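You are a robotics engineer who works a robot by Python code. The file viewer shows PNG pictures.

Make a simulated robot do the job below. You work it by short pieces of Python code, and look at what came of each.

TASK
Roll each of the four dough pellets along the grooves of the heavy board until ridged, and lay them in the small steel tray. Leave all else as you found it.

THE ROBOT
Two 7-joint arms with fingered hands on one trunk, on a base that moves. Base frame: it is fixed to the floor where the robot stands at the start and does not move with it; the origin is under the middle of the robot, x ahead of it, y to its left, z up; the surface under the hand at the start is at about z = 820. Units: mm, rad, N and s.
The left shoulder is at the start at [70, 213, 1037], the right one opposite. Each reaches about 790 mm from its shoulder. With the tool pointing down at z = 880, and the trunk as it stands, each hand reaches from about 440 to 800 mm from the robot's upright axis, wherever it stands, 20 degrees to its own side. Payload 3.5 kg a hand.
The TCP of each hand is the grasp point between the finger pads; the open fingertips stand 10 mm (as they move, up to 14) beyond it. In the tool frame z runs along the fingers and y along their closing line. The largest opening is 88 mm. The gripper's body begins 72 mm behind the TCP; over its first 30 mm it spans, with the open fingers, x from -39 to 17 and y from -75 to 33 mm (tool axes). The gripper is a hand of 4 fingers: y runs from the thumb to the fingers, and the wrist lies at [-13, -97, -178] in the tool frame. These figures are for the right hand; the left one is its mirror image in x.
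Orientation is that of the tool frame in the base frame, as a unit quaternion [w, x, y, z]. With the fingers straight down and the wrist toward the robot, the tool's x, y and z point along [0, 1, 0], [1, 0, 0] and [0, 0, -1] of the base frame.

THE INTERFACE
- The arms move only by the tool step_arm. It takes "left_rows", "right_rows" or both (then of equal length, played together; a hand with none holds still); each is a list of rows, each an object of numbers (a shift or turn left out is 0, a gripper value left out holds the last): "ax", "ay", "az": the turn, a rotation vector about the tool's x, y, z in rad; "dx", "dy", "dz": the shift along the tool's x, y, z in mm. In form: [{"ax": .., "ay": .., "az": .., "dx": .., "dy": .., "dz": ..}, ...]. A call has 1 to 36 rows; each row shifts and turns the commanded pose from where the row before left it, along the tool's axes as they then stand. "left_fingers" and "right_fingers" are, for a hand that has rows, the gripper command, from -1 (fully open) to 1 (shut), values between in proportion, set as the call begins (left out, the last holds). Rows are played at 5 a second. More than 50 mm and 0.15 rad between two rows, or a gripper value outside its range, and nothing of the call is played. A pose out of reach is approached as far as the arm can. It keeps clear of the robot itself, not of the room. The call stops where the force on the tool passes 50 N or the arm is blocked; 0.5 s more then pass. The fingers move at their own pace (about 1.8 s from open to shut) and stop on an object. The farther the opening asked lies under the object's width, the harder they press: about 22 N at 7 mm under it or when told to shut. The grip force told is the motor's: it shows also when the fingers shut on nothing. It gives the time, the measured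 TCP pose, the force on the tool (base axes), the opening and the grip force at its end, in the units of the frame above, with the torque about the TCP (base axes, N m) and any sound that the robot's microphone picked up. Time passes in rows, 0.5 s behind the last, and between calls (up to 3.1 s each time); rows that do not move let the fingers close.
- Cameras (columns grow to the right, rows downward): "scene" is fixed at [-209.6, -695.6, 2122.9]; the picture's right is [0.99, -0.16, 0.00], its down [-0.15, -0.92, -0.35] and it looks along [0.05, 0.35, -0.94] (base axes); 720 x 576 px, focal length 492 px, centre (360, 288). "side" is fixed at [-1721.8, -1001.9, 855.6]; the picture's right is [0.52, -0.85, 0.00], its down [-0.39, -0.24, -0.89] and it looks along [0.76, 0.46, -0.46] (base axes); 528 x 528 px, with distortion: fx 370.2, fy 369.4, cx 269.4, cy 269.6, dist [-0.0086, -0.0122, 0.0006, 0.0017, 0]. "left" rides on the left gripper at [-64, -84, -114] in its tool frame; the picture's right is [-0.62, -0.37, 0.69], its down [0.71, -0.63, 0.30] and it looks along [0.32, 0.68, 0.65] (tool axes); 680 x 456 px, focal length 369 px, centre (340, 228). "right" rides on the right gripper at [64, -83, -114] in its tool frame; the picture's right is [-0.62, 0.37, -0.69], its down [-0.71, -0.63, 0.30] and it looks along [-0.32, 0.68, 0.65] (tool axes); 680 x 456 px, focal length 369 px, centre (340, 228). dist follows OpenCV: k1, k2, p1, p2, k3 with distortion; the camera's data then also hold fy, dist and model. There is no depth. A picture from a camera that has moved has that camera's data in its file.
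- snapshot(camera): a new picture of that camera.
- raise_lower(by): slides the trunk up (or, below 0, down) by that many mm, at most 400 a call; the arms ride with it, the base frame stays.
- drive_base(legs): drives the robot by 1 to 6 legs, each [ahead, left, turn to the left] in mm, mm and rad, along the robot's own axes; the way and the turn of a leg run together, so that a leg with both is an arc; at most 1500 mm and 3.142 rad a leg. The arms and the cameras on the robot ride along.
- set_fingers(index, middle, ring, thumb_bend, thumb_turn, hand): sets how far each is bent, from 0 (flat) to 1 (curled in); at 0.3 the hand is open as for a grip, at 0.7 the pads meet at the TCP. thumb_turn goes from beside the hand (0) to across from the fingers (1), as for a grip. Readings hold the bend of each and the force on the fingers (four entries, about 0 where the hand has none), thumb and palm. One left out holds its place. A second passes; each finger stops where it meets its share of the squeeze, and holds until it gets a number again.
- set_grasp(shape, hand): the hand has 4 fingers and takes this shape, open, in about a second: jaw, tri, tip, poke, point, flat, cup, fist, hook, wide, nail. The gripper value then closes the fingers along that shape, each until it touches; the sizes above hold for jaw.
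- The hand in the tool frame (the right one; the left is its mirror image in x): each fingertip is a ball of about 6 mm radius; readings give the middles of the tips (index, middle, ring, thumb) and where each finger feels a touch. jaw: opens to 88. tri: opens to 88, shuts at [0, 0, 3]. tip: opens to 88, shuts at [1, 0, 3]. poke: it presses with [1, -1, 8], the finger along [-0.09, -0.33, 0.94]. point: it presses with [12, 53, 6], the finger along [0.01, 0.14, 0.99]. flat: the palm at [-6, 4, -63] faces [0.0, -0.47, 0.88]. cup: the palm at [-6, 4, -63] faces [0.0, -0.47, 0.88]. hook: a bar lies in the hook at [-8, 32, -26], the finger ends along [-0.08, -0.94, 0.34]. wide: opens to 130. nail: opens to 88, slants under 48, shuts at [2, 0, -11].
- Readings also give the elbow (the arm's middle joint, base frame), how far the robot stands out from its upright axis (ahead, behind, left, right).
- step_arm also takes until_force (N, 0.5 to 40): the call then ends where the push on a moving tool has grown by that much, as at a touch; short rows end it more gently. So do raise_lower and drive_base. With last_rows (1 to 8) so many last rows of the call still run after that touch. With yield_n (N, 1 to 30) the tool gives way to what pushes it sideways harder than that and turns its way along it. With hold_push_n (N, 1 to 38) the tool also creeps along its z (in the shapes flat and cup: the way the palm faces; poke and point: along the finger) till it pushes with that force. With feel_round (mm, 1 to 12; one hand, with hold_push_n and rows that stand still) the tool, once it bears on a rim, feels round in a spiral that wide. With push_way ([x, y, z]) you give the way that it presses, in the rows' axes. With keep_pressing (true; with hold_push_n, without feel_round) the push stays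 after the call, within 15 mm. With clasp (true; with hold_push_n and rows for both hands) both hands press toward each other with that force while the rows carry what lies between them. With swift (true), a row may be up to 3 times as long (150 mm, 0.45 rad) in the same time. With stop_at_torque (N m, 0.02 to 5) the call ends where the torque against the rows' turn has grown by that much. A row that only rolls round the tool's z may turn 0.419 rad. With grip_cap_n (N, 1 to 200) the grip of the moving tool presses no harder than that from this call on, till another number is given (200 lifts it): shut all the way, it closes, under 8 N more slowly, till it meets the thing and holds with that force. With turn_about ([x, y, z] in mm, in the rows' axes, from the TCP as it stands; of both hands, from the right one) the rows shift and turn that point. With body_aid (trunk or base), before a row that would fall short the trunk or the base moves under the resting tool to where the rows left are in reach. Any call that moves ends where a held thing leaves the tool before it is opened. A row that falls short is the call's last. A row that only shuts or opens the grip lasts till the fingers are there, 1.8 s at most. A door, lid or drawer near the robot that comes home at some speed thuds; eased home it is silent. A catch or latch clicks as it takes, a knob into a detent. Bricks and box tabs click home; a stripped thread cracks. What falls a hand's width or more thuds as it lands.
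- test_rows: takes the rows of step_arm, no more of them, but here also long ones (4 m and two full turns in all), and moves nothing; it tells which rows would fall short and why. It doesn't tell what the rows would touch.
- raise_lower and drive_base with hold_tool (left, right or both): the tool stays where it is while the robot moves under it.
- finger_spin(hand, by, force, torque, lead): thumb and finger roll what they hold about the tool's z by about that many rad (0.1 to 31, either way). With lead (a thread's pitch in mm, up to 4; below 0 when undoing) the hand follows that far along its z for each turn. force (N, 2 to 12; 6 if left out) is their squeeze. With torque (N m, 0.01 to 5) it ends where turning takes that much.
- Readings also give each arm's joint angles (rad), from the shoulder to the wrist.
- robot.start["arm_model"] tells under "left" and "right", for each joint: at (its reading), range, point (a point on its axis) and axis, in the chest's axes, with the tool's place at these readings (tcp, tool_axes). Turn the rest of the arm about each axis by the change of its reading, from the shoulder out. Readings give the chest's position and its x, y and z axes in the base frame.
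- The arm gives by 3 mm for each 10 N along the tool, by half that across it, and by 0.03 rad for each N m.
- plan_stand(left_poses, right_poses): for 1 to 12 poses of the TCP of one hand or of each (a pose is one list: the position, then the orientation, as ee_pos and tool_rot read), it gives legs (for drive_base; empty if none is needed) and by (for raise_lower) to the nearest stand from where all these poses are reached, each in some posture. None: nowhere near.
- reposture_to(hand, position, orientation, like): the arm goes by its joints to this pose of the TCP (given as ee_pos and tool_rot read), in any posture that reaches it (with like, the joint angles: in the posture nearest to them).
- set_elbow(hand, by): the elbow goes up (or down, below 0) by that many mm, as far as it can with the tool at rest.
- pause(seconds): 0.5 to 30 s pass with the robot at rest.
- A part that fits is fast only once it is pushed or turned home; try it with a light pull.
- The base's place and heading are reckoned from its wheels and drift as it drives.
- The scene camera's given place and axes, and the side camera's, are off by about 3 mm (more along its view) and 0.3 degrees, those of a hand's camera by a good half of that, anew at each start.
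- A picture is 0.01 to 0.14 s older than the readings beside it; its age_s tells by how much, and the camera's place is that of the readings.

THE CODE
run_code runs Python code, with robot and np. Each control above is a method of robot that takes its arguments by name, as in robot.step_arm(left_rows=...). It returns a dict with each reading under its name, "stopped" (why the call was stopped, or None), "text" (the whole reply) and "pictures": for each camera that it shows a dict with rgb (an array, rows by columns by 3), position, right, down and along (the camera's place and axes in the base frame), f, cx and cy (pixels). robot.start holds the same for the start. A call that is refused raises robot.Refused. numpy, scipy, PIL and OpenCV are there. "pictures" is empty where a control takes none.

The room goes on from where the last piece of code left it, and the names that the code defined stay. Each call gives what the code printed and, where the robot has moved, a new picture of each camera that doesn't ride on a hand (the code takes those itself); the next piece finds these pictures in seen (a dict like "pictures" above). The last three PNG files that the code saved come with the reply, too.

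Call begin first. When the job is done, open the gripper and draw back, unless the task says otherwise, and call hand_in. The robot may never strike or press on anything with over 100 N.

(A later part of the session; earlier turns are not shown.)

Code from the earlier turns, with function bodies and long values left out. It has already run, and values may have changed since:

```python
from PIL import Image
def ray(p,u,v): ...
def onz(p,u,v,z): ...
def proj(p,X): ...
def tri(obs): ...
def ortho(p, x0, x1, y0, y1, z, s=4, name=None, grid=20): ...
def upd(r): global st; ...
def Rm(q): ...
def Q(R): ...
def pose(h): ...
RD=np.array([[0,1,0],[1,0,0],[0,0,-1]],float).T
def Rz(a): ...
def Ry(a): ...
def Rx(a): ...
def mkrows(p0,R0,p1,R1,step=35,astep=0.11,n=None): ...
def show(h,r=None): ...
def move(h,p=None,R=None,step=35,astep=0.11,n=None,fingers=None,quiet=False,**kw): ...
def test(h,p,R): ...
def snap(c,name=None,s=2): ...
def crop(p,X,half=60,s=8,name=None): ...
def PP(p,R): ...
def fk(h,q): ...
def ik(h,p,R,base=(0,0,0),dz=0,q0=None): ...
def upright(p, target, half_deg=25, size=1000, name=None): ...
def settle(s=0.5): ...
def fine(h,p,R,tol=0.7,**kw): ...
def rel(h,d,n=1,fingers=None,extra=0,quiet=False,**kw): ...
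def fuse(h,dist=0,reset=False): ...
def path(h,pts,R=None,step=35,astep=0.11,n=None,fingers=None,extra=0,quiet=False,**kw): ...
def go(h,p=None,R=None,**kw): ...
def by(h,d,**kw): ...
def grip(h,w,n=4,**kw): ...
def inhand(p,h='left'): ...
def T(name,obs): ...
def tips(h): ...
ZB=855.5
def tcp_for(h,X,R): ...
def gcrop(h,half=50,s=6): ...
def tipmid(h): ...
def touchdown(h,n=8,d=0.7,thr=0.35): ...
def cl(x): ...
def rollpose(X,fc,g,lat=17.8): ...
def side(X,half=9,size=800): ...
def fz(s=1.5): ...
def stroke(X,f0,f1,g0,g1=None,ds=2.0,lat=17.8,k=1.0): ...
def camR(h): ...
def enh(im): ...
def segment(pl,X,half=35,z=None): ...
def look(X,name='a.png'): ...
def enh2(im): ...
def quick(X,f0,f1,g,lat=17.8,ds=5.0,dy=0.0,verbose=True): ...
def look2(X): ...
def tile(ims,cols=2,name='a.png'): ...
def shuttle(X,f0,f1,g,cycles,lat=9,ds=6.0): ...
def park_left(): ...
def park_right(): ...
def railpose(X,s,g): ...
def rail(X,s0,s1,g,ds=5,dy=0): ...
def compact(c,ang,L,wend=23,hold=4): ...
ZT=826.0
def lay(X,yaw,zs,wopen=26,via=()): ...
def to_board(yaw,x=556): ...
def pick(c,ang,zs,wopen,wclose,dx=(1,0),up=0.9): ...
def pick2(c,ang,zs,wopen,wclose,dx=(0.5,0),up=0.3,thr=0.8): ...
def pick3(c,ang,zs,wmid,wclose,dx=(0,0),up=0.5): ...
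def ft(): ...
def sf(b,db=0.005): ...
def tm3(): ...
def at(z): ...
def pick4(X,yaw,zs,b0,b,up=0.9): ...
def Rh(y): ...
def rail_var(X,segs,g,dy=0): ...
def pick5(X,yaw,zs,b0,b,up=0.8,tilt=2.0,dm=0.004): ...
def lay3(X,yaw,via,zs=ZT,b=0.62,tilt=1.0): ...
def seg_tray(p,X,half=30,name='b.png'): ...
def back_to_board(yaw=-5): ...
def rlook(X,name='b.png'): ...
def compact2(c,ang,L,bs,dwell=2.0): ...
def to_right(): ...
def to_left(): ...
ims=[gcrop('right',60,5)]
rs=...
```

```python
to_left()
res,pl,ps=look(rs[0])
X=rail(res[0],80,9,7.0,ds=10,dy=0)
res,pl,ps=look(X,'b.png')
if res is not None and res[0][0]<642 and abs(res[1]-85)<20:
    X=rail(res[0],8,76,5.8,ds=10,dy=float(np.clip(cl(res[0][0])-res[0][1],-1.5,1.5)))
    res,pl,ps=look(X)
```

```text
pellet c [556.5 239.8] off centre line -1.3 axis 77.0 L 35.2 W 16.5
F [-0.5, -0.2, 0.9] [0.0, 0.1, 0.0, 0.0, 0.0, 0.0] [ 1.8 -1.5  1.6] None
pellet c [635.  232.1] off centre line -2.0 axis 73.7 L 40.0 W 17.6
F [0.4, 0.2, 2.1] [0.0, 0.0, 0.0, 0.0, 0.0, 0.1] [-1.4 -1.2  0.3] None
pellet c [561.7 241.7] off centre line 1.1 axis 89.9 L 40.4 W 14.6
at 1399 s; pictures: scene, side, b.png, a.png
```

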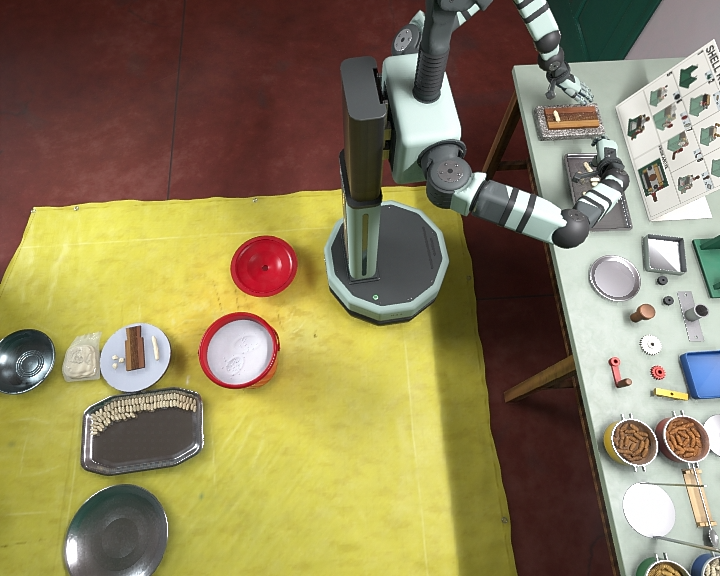

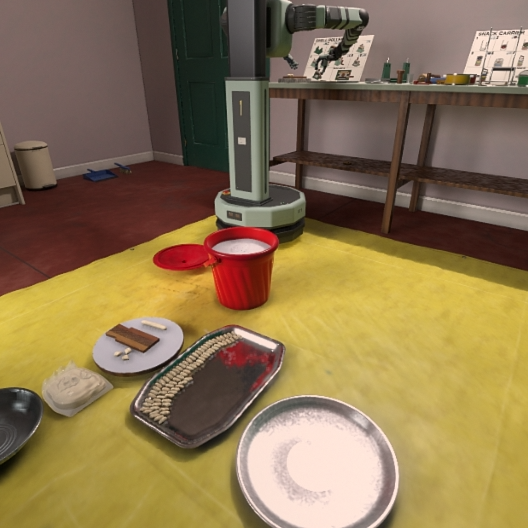

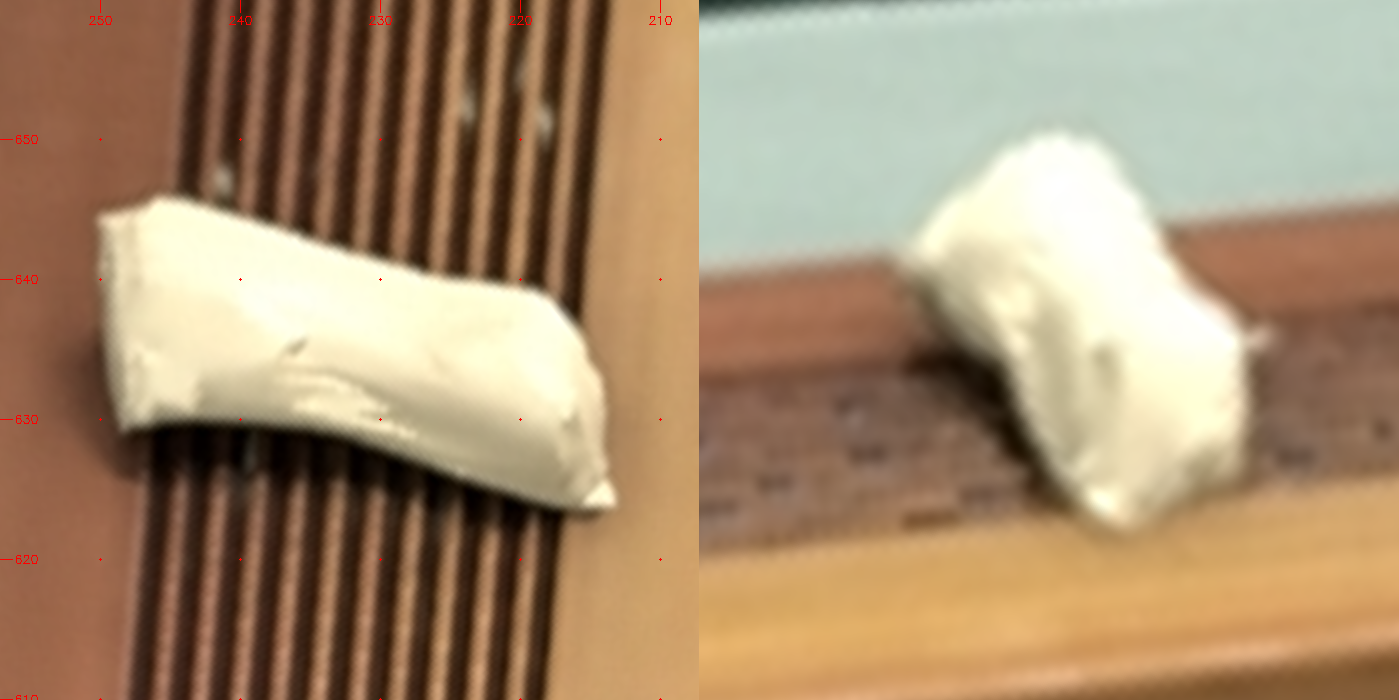

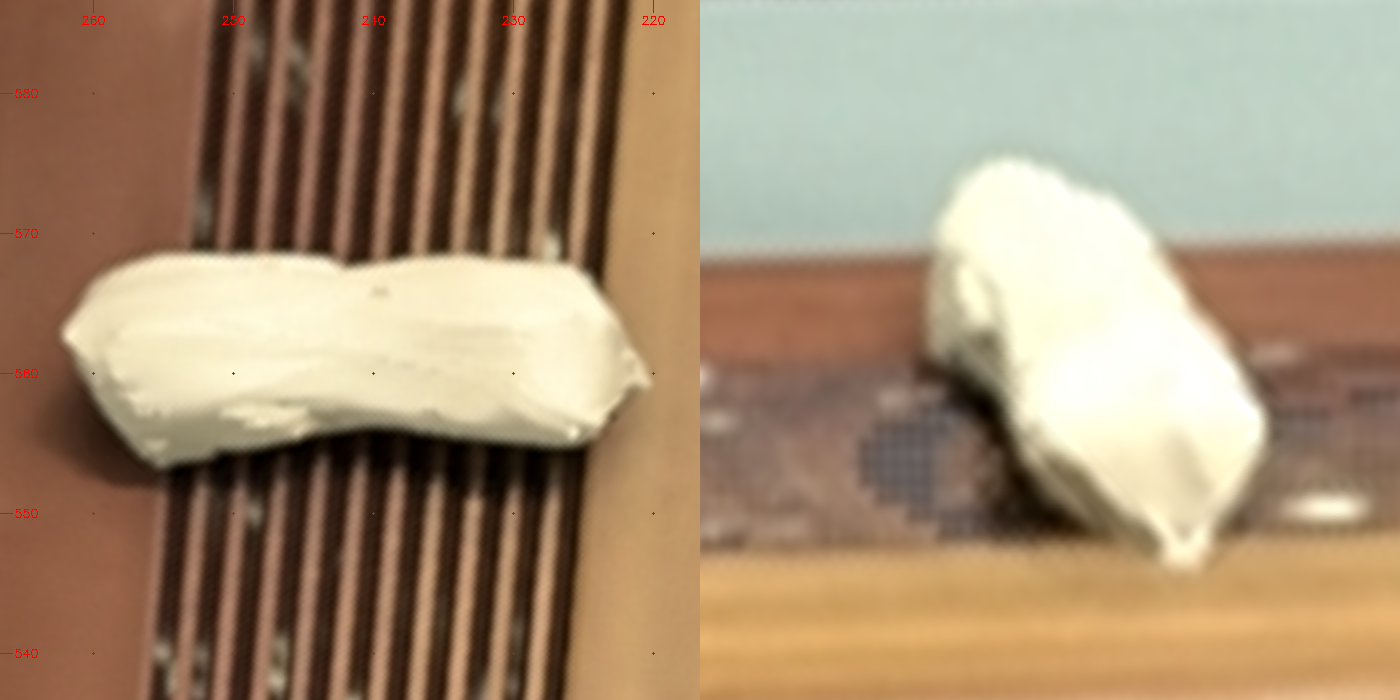

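```python
X=rail(res[0]+[0,6],78,12,10.0,ds=10,dy=-0.5)
res,pl,ps=look(X-[0,6],'b.png')
if res is not None and res[0][0]<642 and abs(res[1]-85)<20:
    X=rail(res[0]+[0,-5],10,72,9.0,ds=10,dy=0)
    res,pl,ps=look(X+[0,5])
    to_right();sf(0.595)
    rs=rlook(res[0])
    if rs is not None and 34<rs[2]<48:
        r=pick5(rs[0]+[-0.3,-1.0],rs[1]-90,ZB+0.7,0.65,0.675,dm=0.006)
```

```text
F [-0.1, -0.3, 0.1] [0.0, 0.0, 0.1, 0.0, 0.0, 0.0] [1.  3.1 0.5] None
pellet c [629.3 234.4] off centre line -0.3 axis 84.1 L 40.8 W 14.7
F [0.1, 0.5, -0.3] [0.0, 0.0, 0.0, 0.0, 0.0, 0.1] [2.6 1.1 0.5] None
pellet c [561.2 241. ] off centre line 0.4 axis 93.2 L 41.6 W 14.8
right t 1421.7 pos [570.1, 169.7, 919.6] F [-0.1, -0.4, -0.7] w 22.9 g 0.0 ff [0.1, 0.1, 0.0, 0.0, 0.0, 0.0] stop None
pellet c [563.8 239.7] off centre line -0.7 axis 95.4 L 39.9 W 14.5
touch [862.03 863.64 914.5  864.89] [0.8, 0.0, 0.0, 0.0, 0.0, 0.0] 2
right t 1429.3 pos [565.2, 239.1, 867.3] F [-0.2, -0.2, -0.9] w 11.5 g 0.1 ff [0.0, 0.1, 0.0, 0.0, 0.1, 0.1] stop None
right t 1430.2 pos [565.3, 239.1, 867.4] F [-0.1, -0.4, -0.3] w 5.8 g 0.0 ff [0.1, 0.0, 0.0, 0.1, 0.0, 0.0] stop None
fingers [0.66, 0.67, 0.95, 0.67, 1.0] [[5.5, 9.5, 3.5], [-8.6, 9.0, 2.7], [-21.2, -5.4, -46.8], [1.6, -11.0, 2.4]] [('right_gripper_width', 5.8)]
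[864.37 865.18 915.12 866.15]
right t 1431.5 pos [564.2, 240.8, 877.4] F [0.2, 0.0, -0.3] w 5.8 g 0.1 ff [0.0, 0.0, 0.0, 0.0, 0.0, 0.0] stop None
   est [564.8 239.4 878.1]
at 1432 s; pictures: scene, side, a.png, b.png, c.png
```

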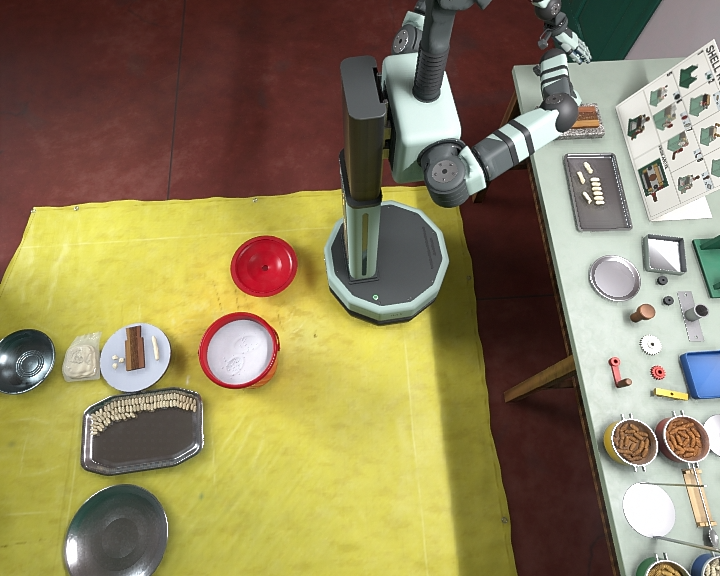

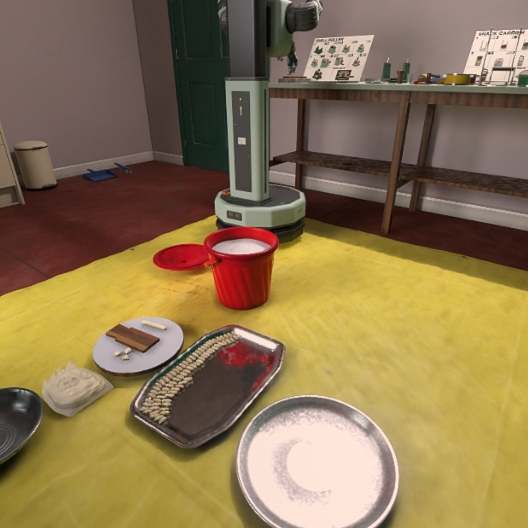

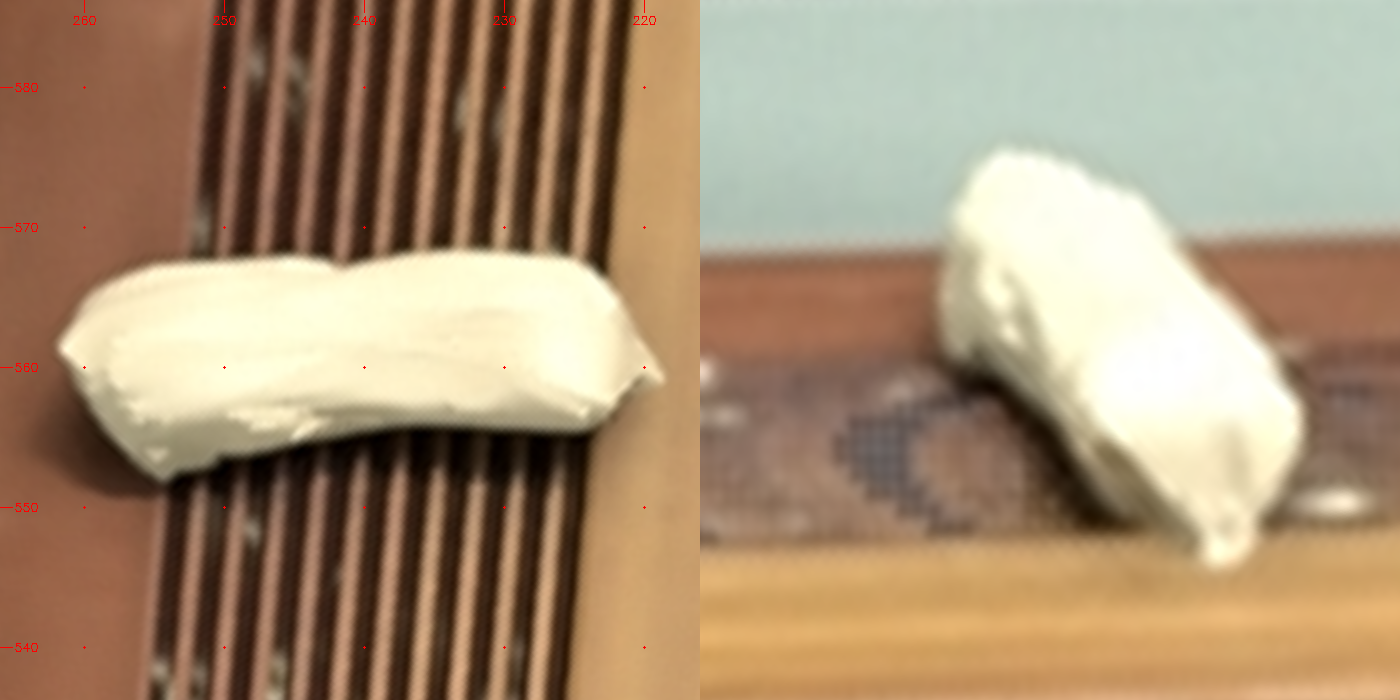

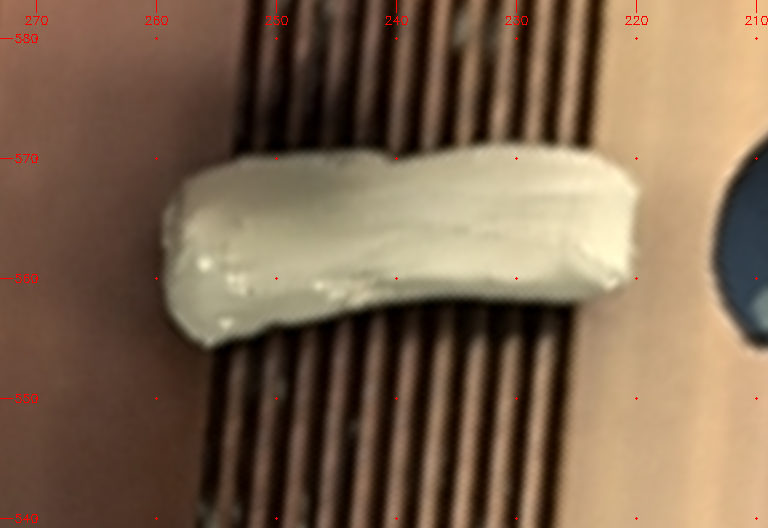

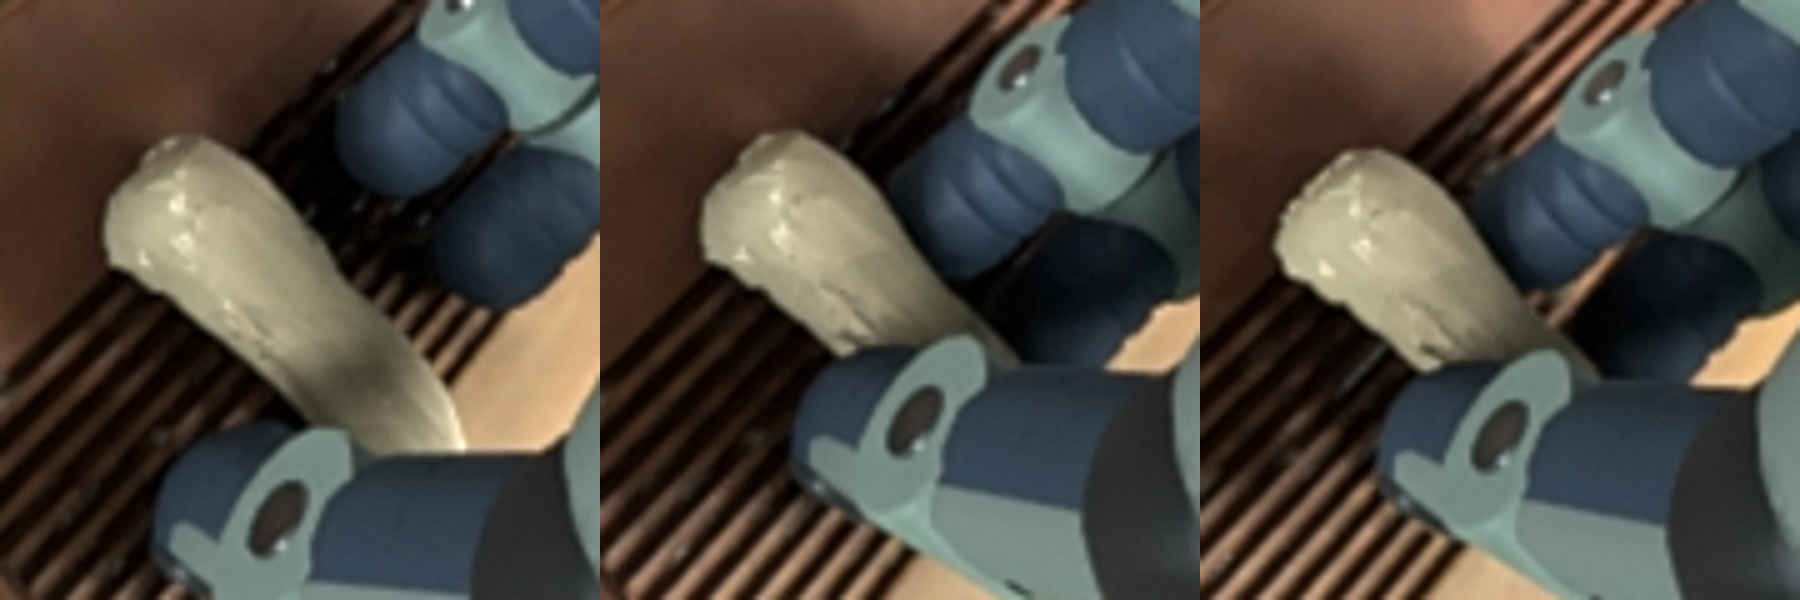

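```python
upd(robot.set_fingers(thumb_bend=0.675,hand='right'));show('right')
lay3([660,48],-6,[([580,195,881],Rz(2)@Ry(2)@RD,15),([655,85,868],Rz(-3)@Ry(2)@RD,18)])
go('right',[640,-60,925],Rz(-6)@RD,extra=2,quiet=True)
p=snap('right');ortho(p,520,720,-150,110,ZT+6,s=4,name='a.png')
```

```text
right t 1432.4 pos [564.4, 240.7, 877.3] F [-0.3, -0.6, 0.2] w 5.8 g 0.1 ff [0.1, 0.1, 0.0, 0.1, 0.0, 0.0] stop None
right t 1437.9 pos [661.4, 50.9, 838.7] F [-0.1, 0.9, 1.2] w 5.8 g 0.0 ff [0.0, 0.0, 0.0, 0.0, 0.0, 0.1] stop None
   est [661.2  49.6 838.7]
right t 1439.2 pos [661.6, 50.8, 839.1] F [-0.2, 0.1, -0.6] w 16.4 g 0.0 ff [0.1, 0.1, 0.0, 0.0, 0.0, 0.0] stop None
at 1442 s; pictures: scene, side, c.png, a.png
```

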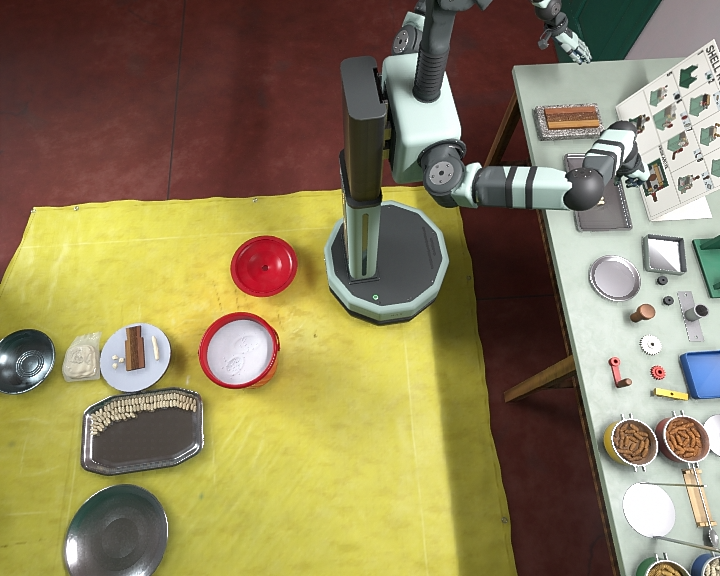

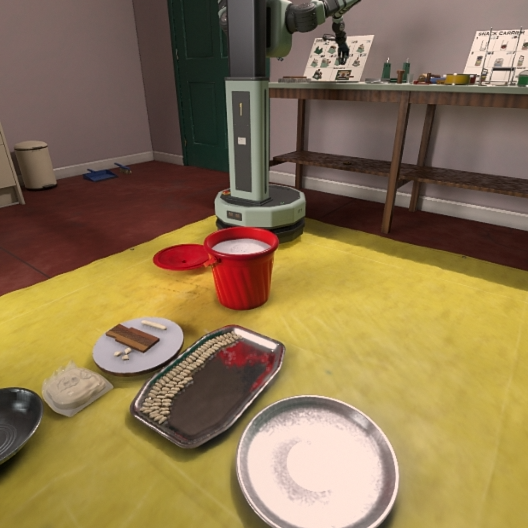

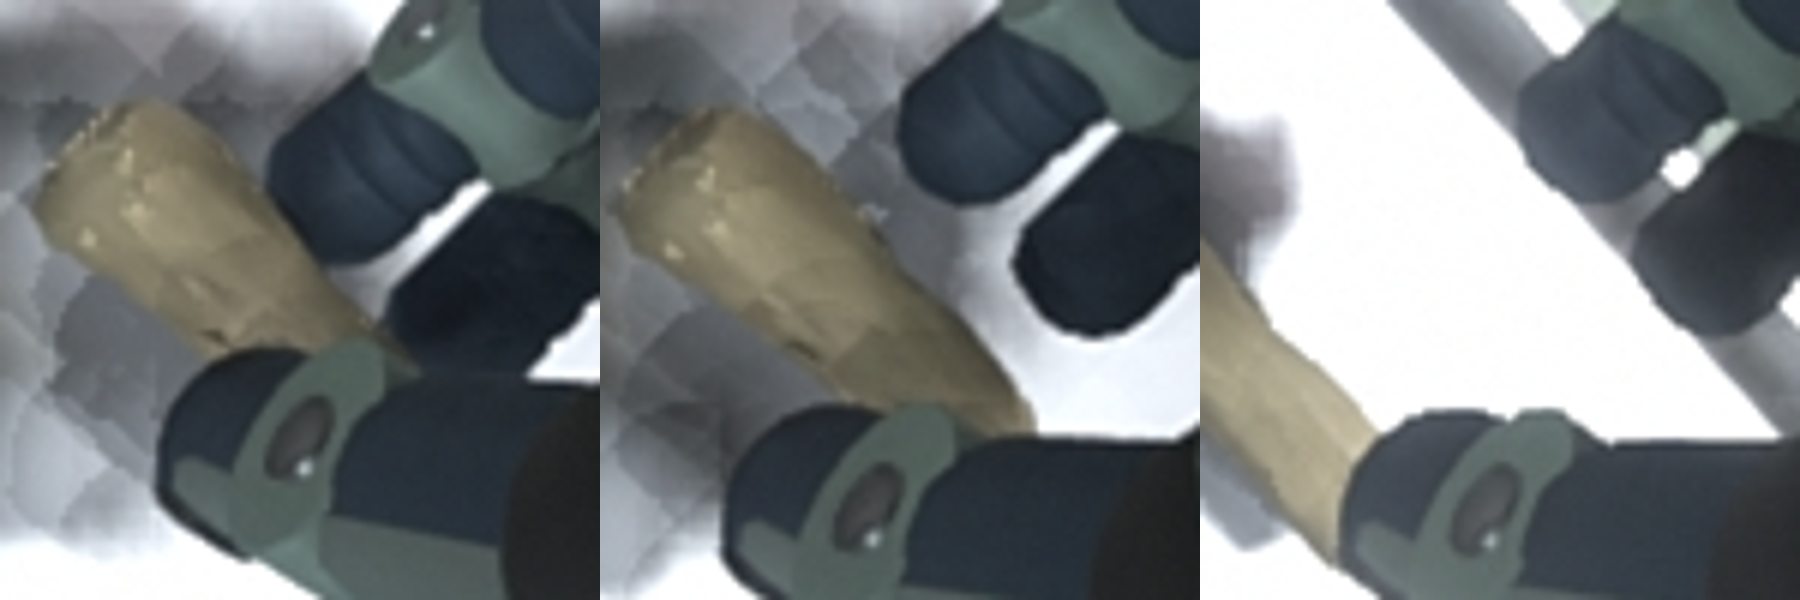

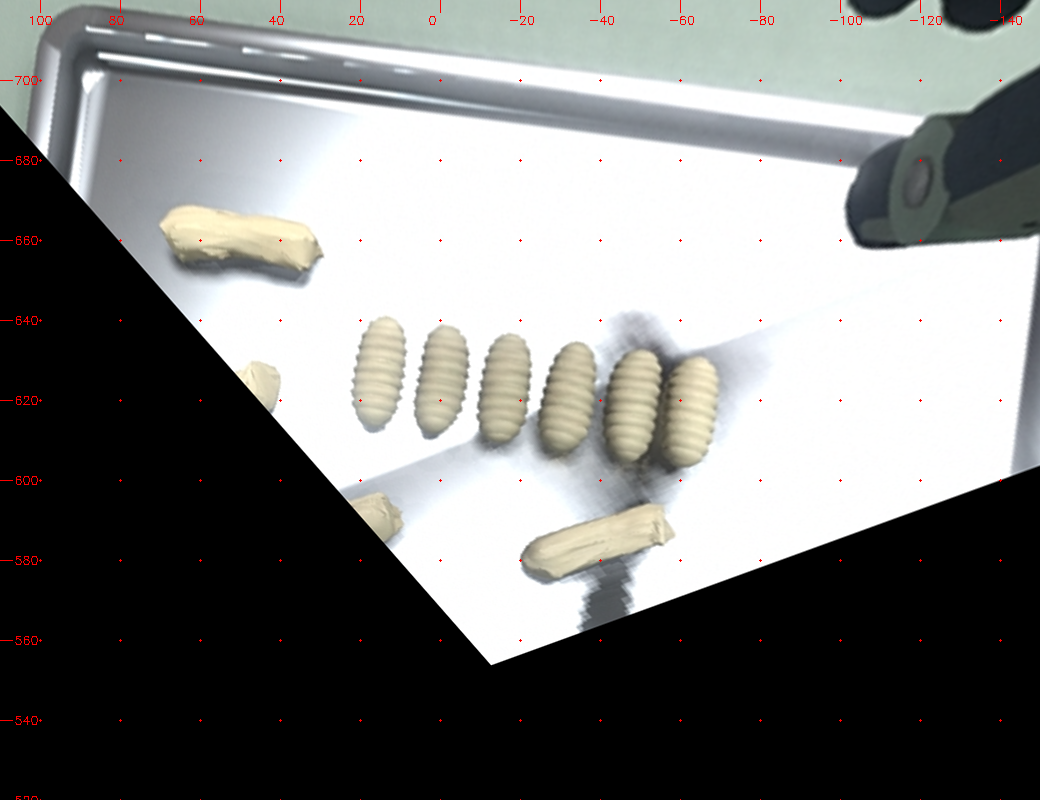

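```python
go('right',[560,-80,945],Rz(-6)@RD,extra=2,quiet=True)
p=snap('right');ortho(p,520,720,-150,110,ZT+6,s=4,name='a.png')
go('right',[520,-150,985],Rz(-10)@RD,quiet=True)
go('left',[530,385,985],Rz(0)@RD,quiet=True)
upd(robot.set_grasp(shape='jaw',hand='right'));upd(robot.set_grasp(shape='jaw',hand='left'))
upd(robot.step_arm(left_rows=[dict(dz=0.0)]*6,right_rows=[dict(dz=0.0)]*6,left_fingers=-1,right_fingers=-1))
settle(3);show('left');show('right')
s1=snap('scene')['rgb'];s0=robot.start['pictures']['scene']['rgb']
cr=lambda a: np.array(Image.fromarray(a[40:400,490:720]).resize((690,1080),Image.LANCZOS))
Image.fromarray(np.hstack([cr(s0),cr(s1)])).save('b.png')
```

```text
left t 1453.0 pos [529.0, 383.4, 985.4] F [0.0, 0.7, -0.6] w 80.0 g 0.1 ff [0.0, 0.0, 0.0, 0.0, 0.0, 0.0] stop None
right t 1453.0 pos [519.2, -150.4, 983.6] F [-0.2, 0.4, 0.9] w 81.4 g 0.1 ff [0.1, 0.1, 0.0, 0.0, 0.0, 0.1] stop None
at 1453 s; pictures: scene, side, a.png, b.png
```

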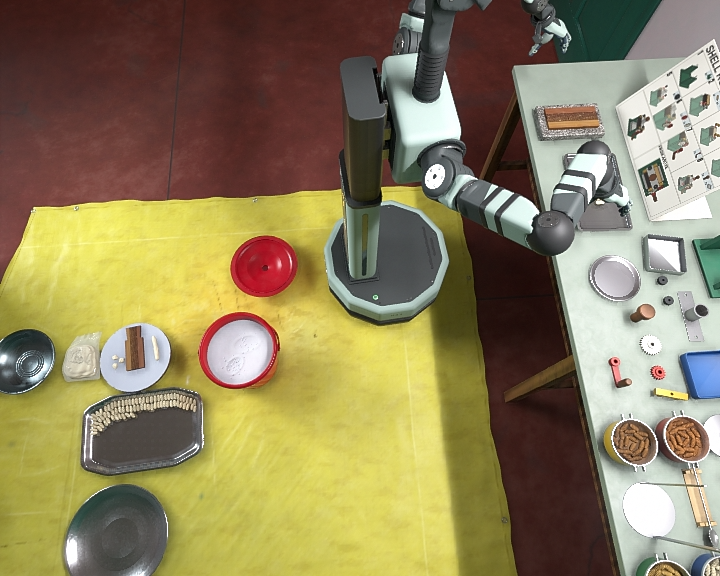

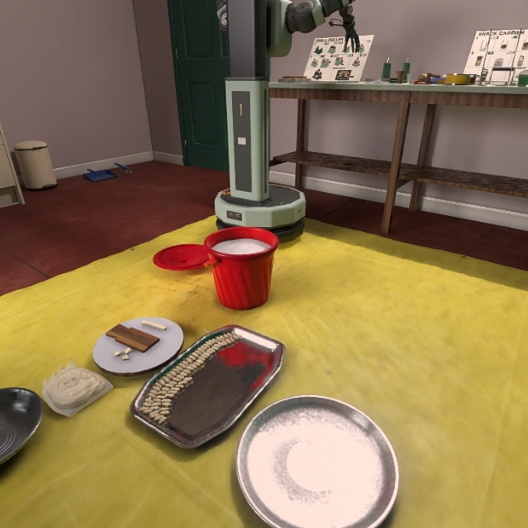

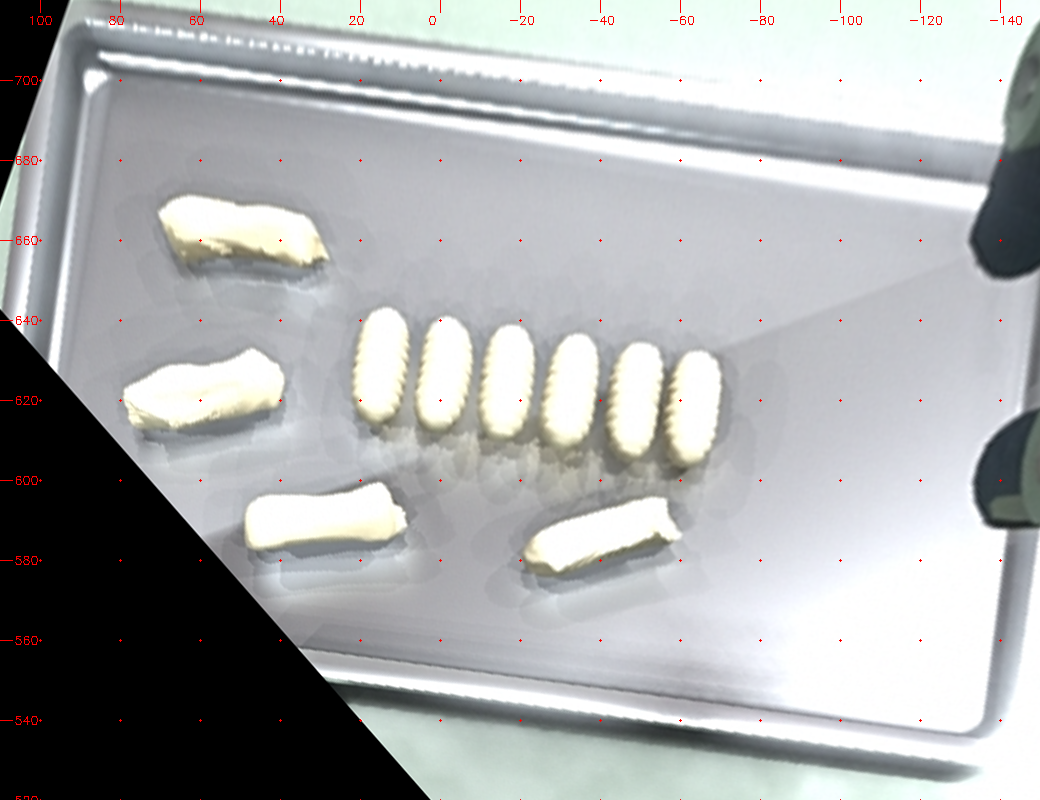

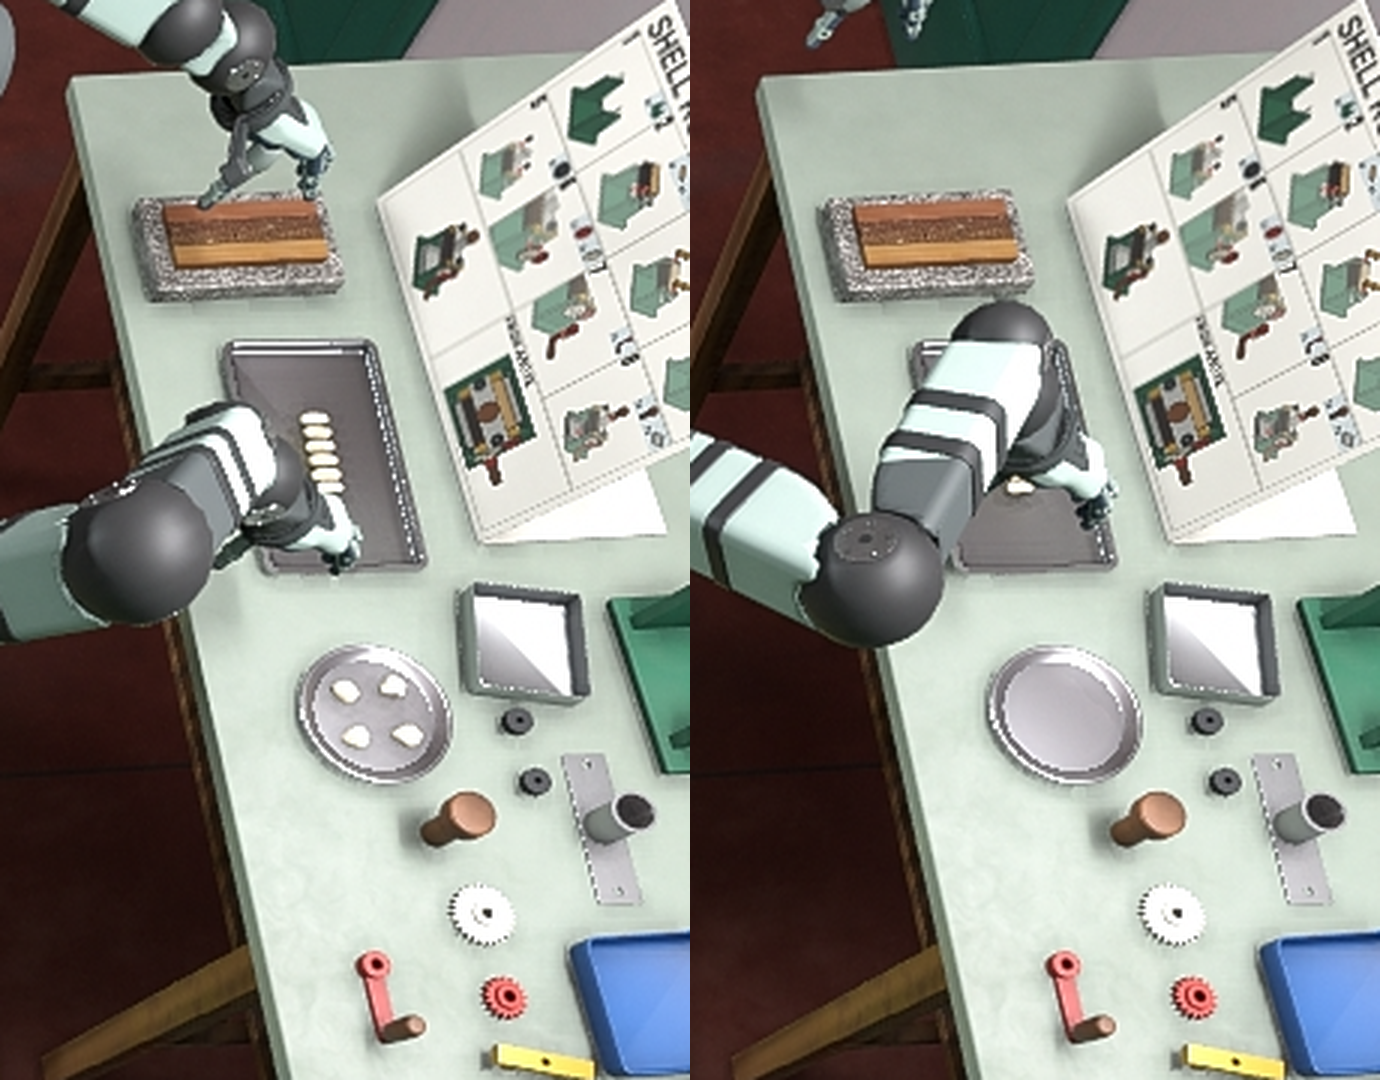

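Request:
hand_in()

```text
Handed in.
```

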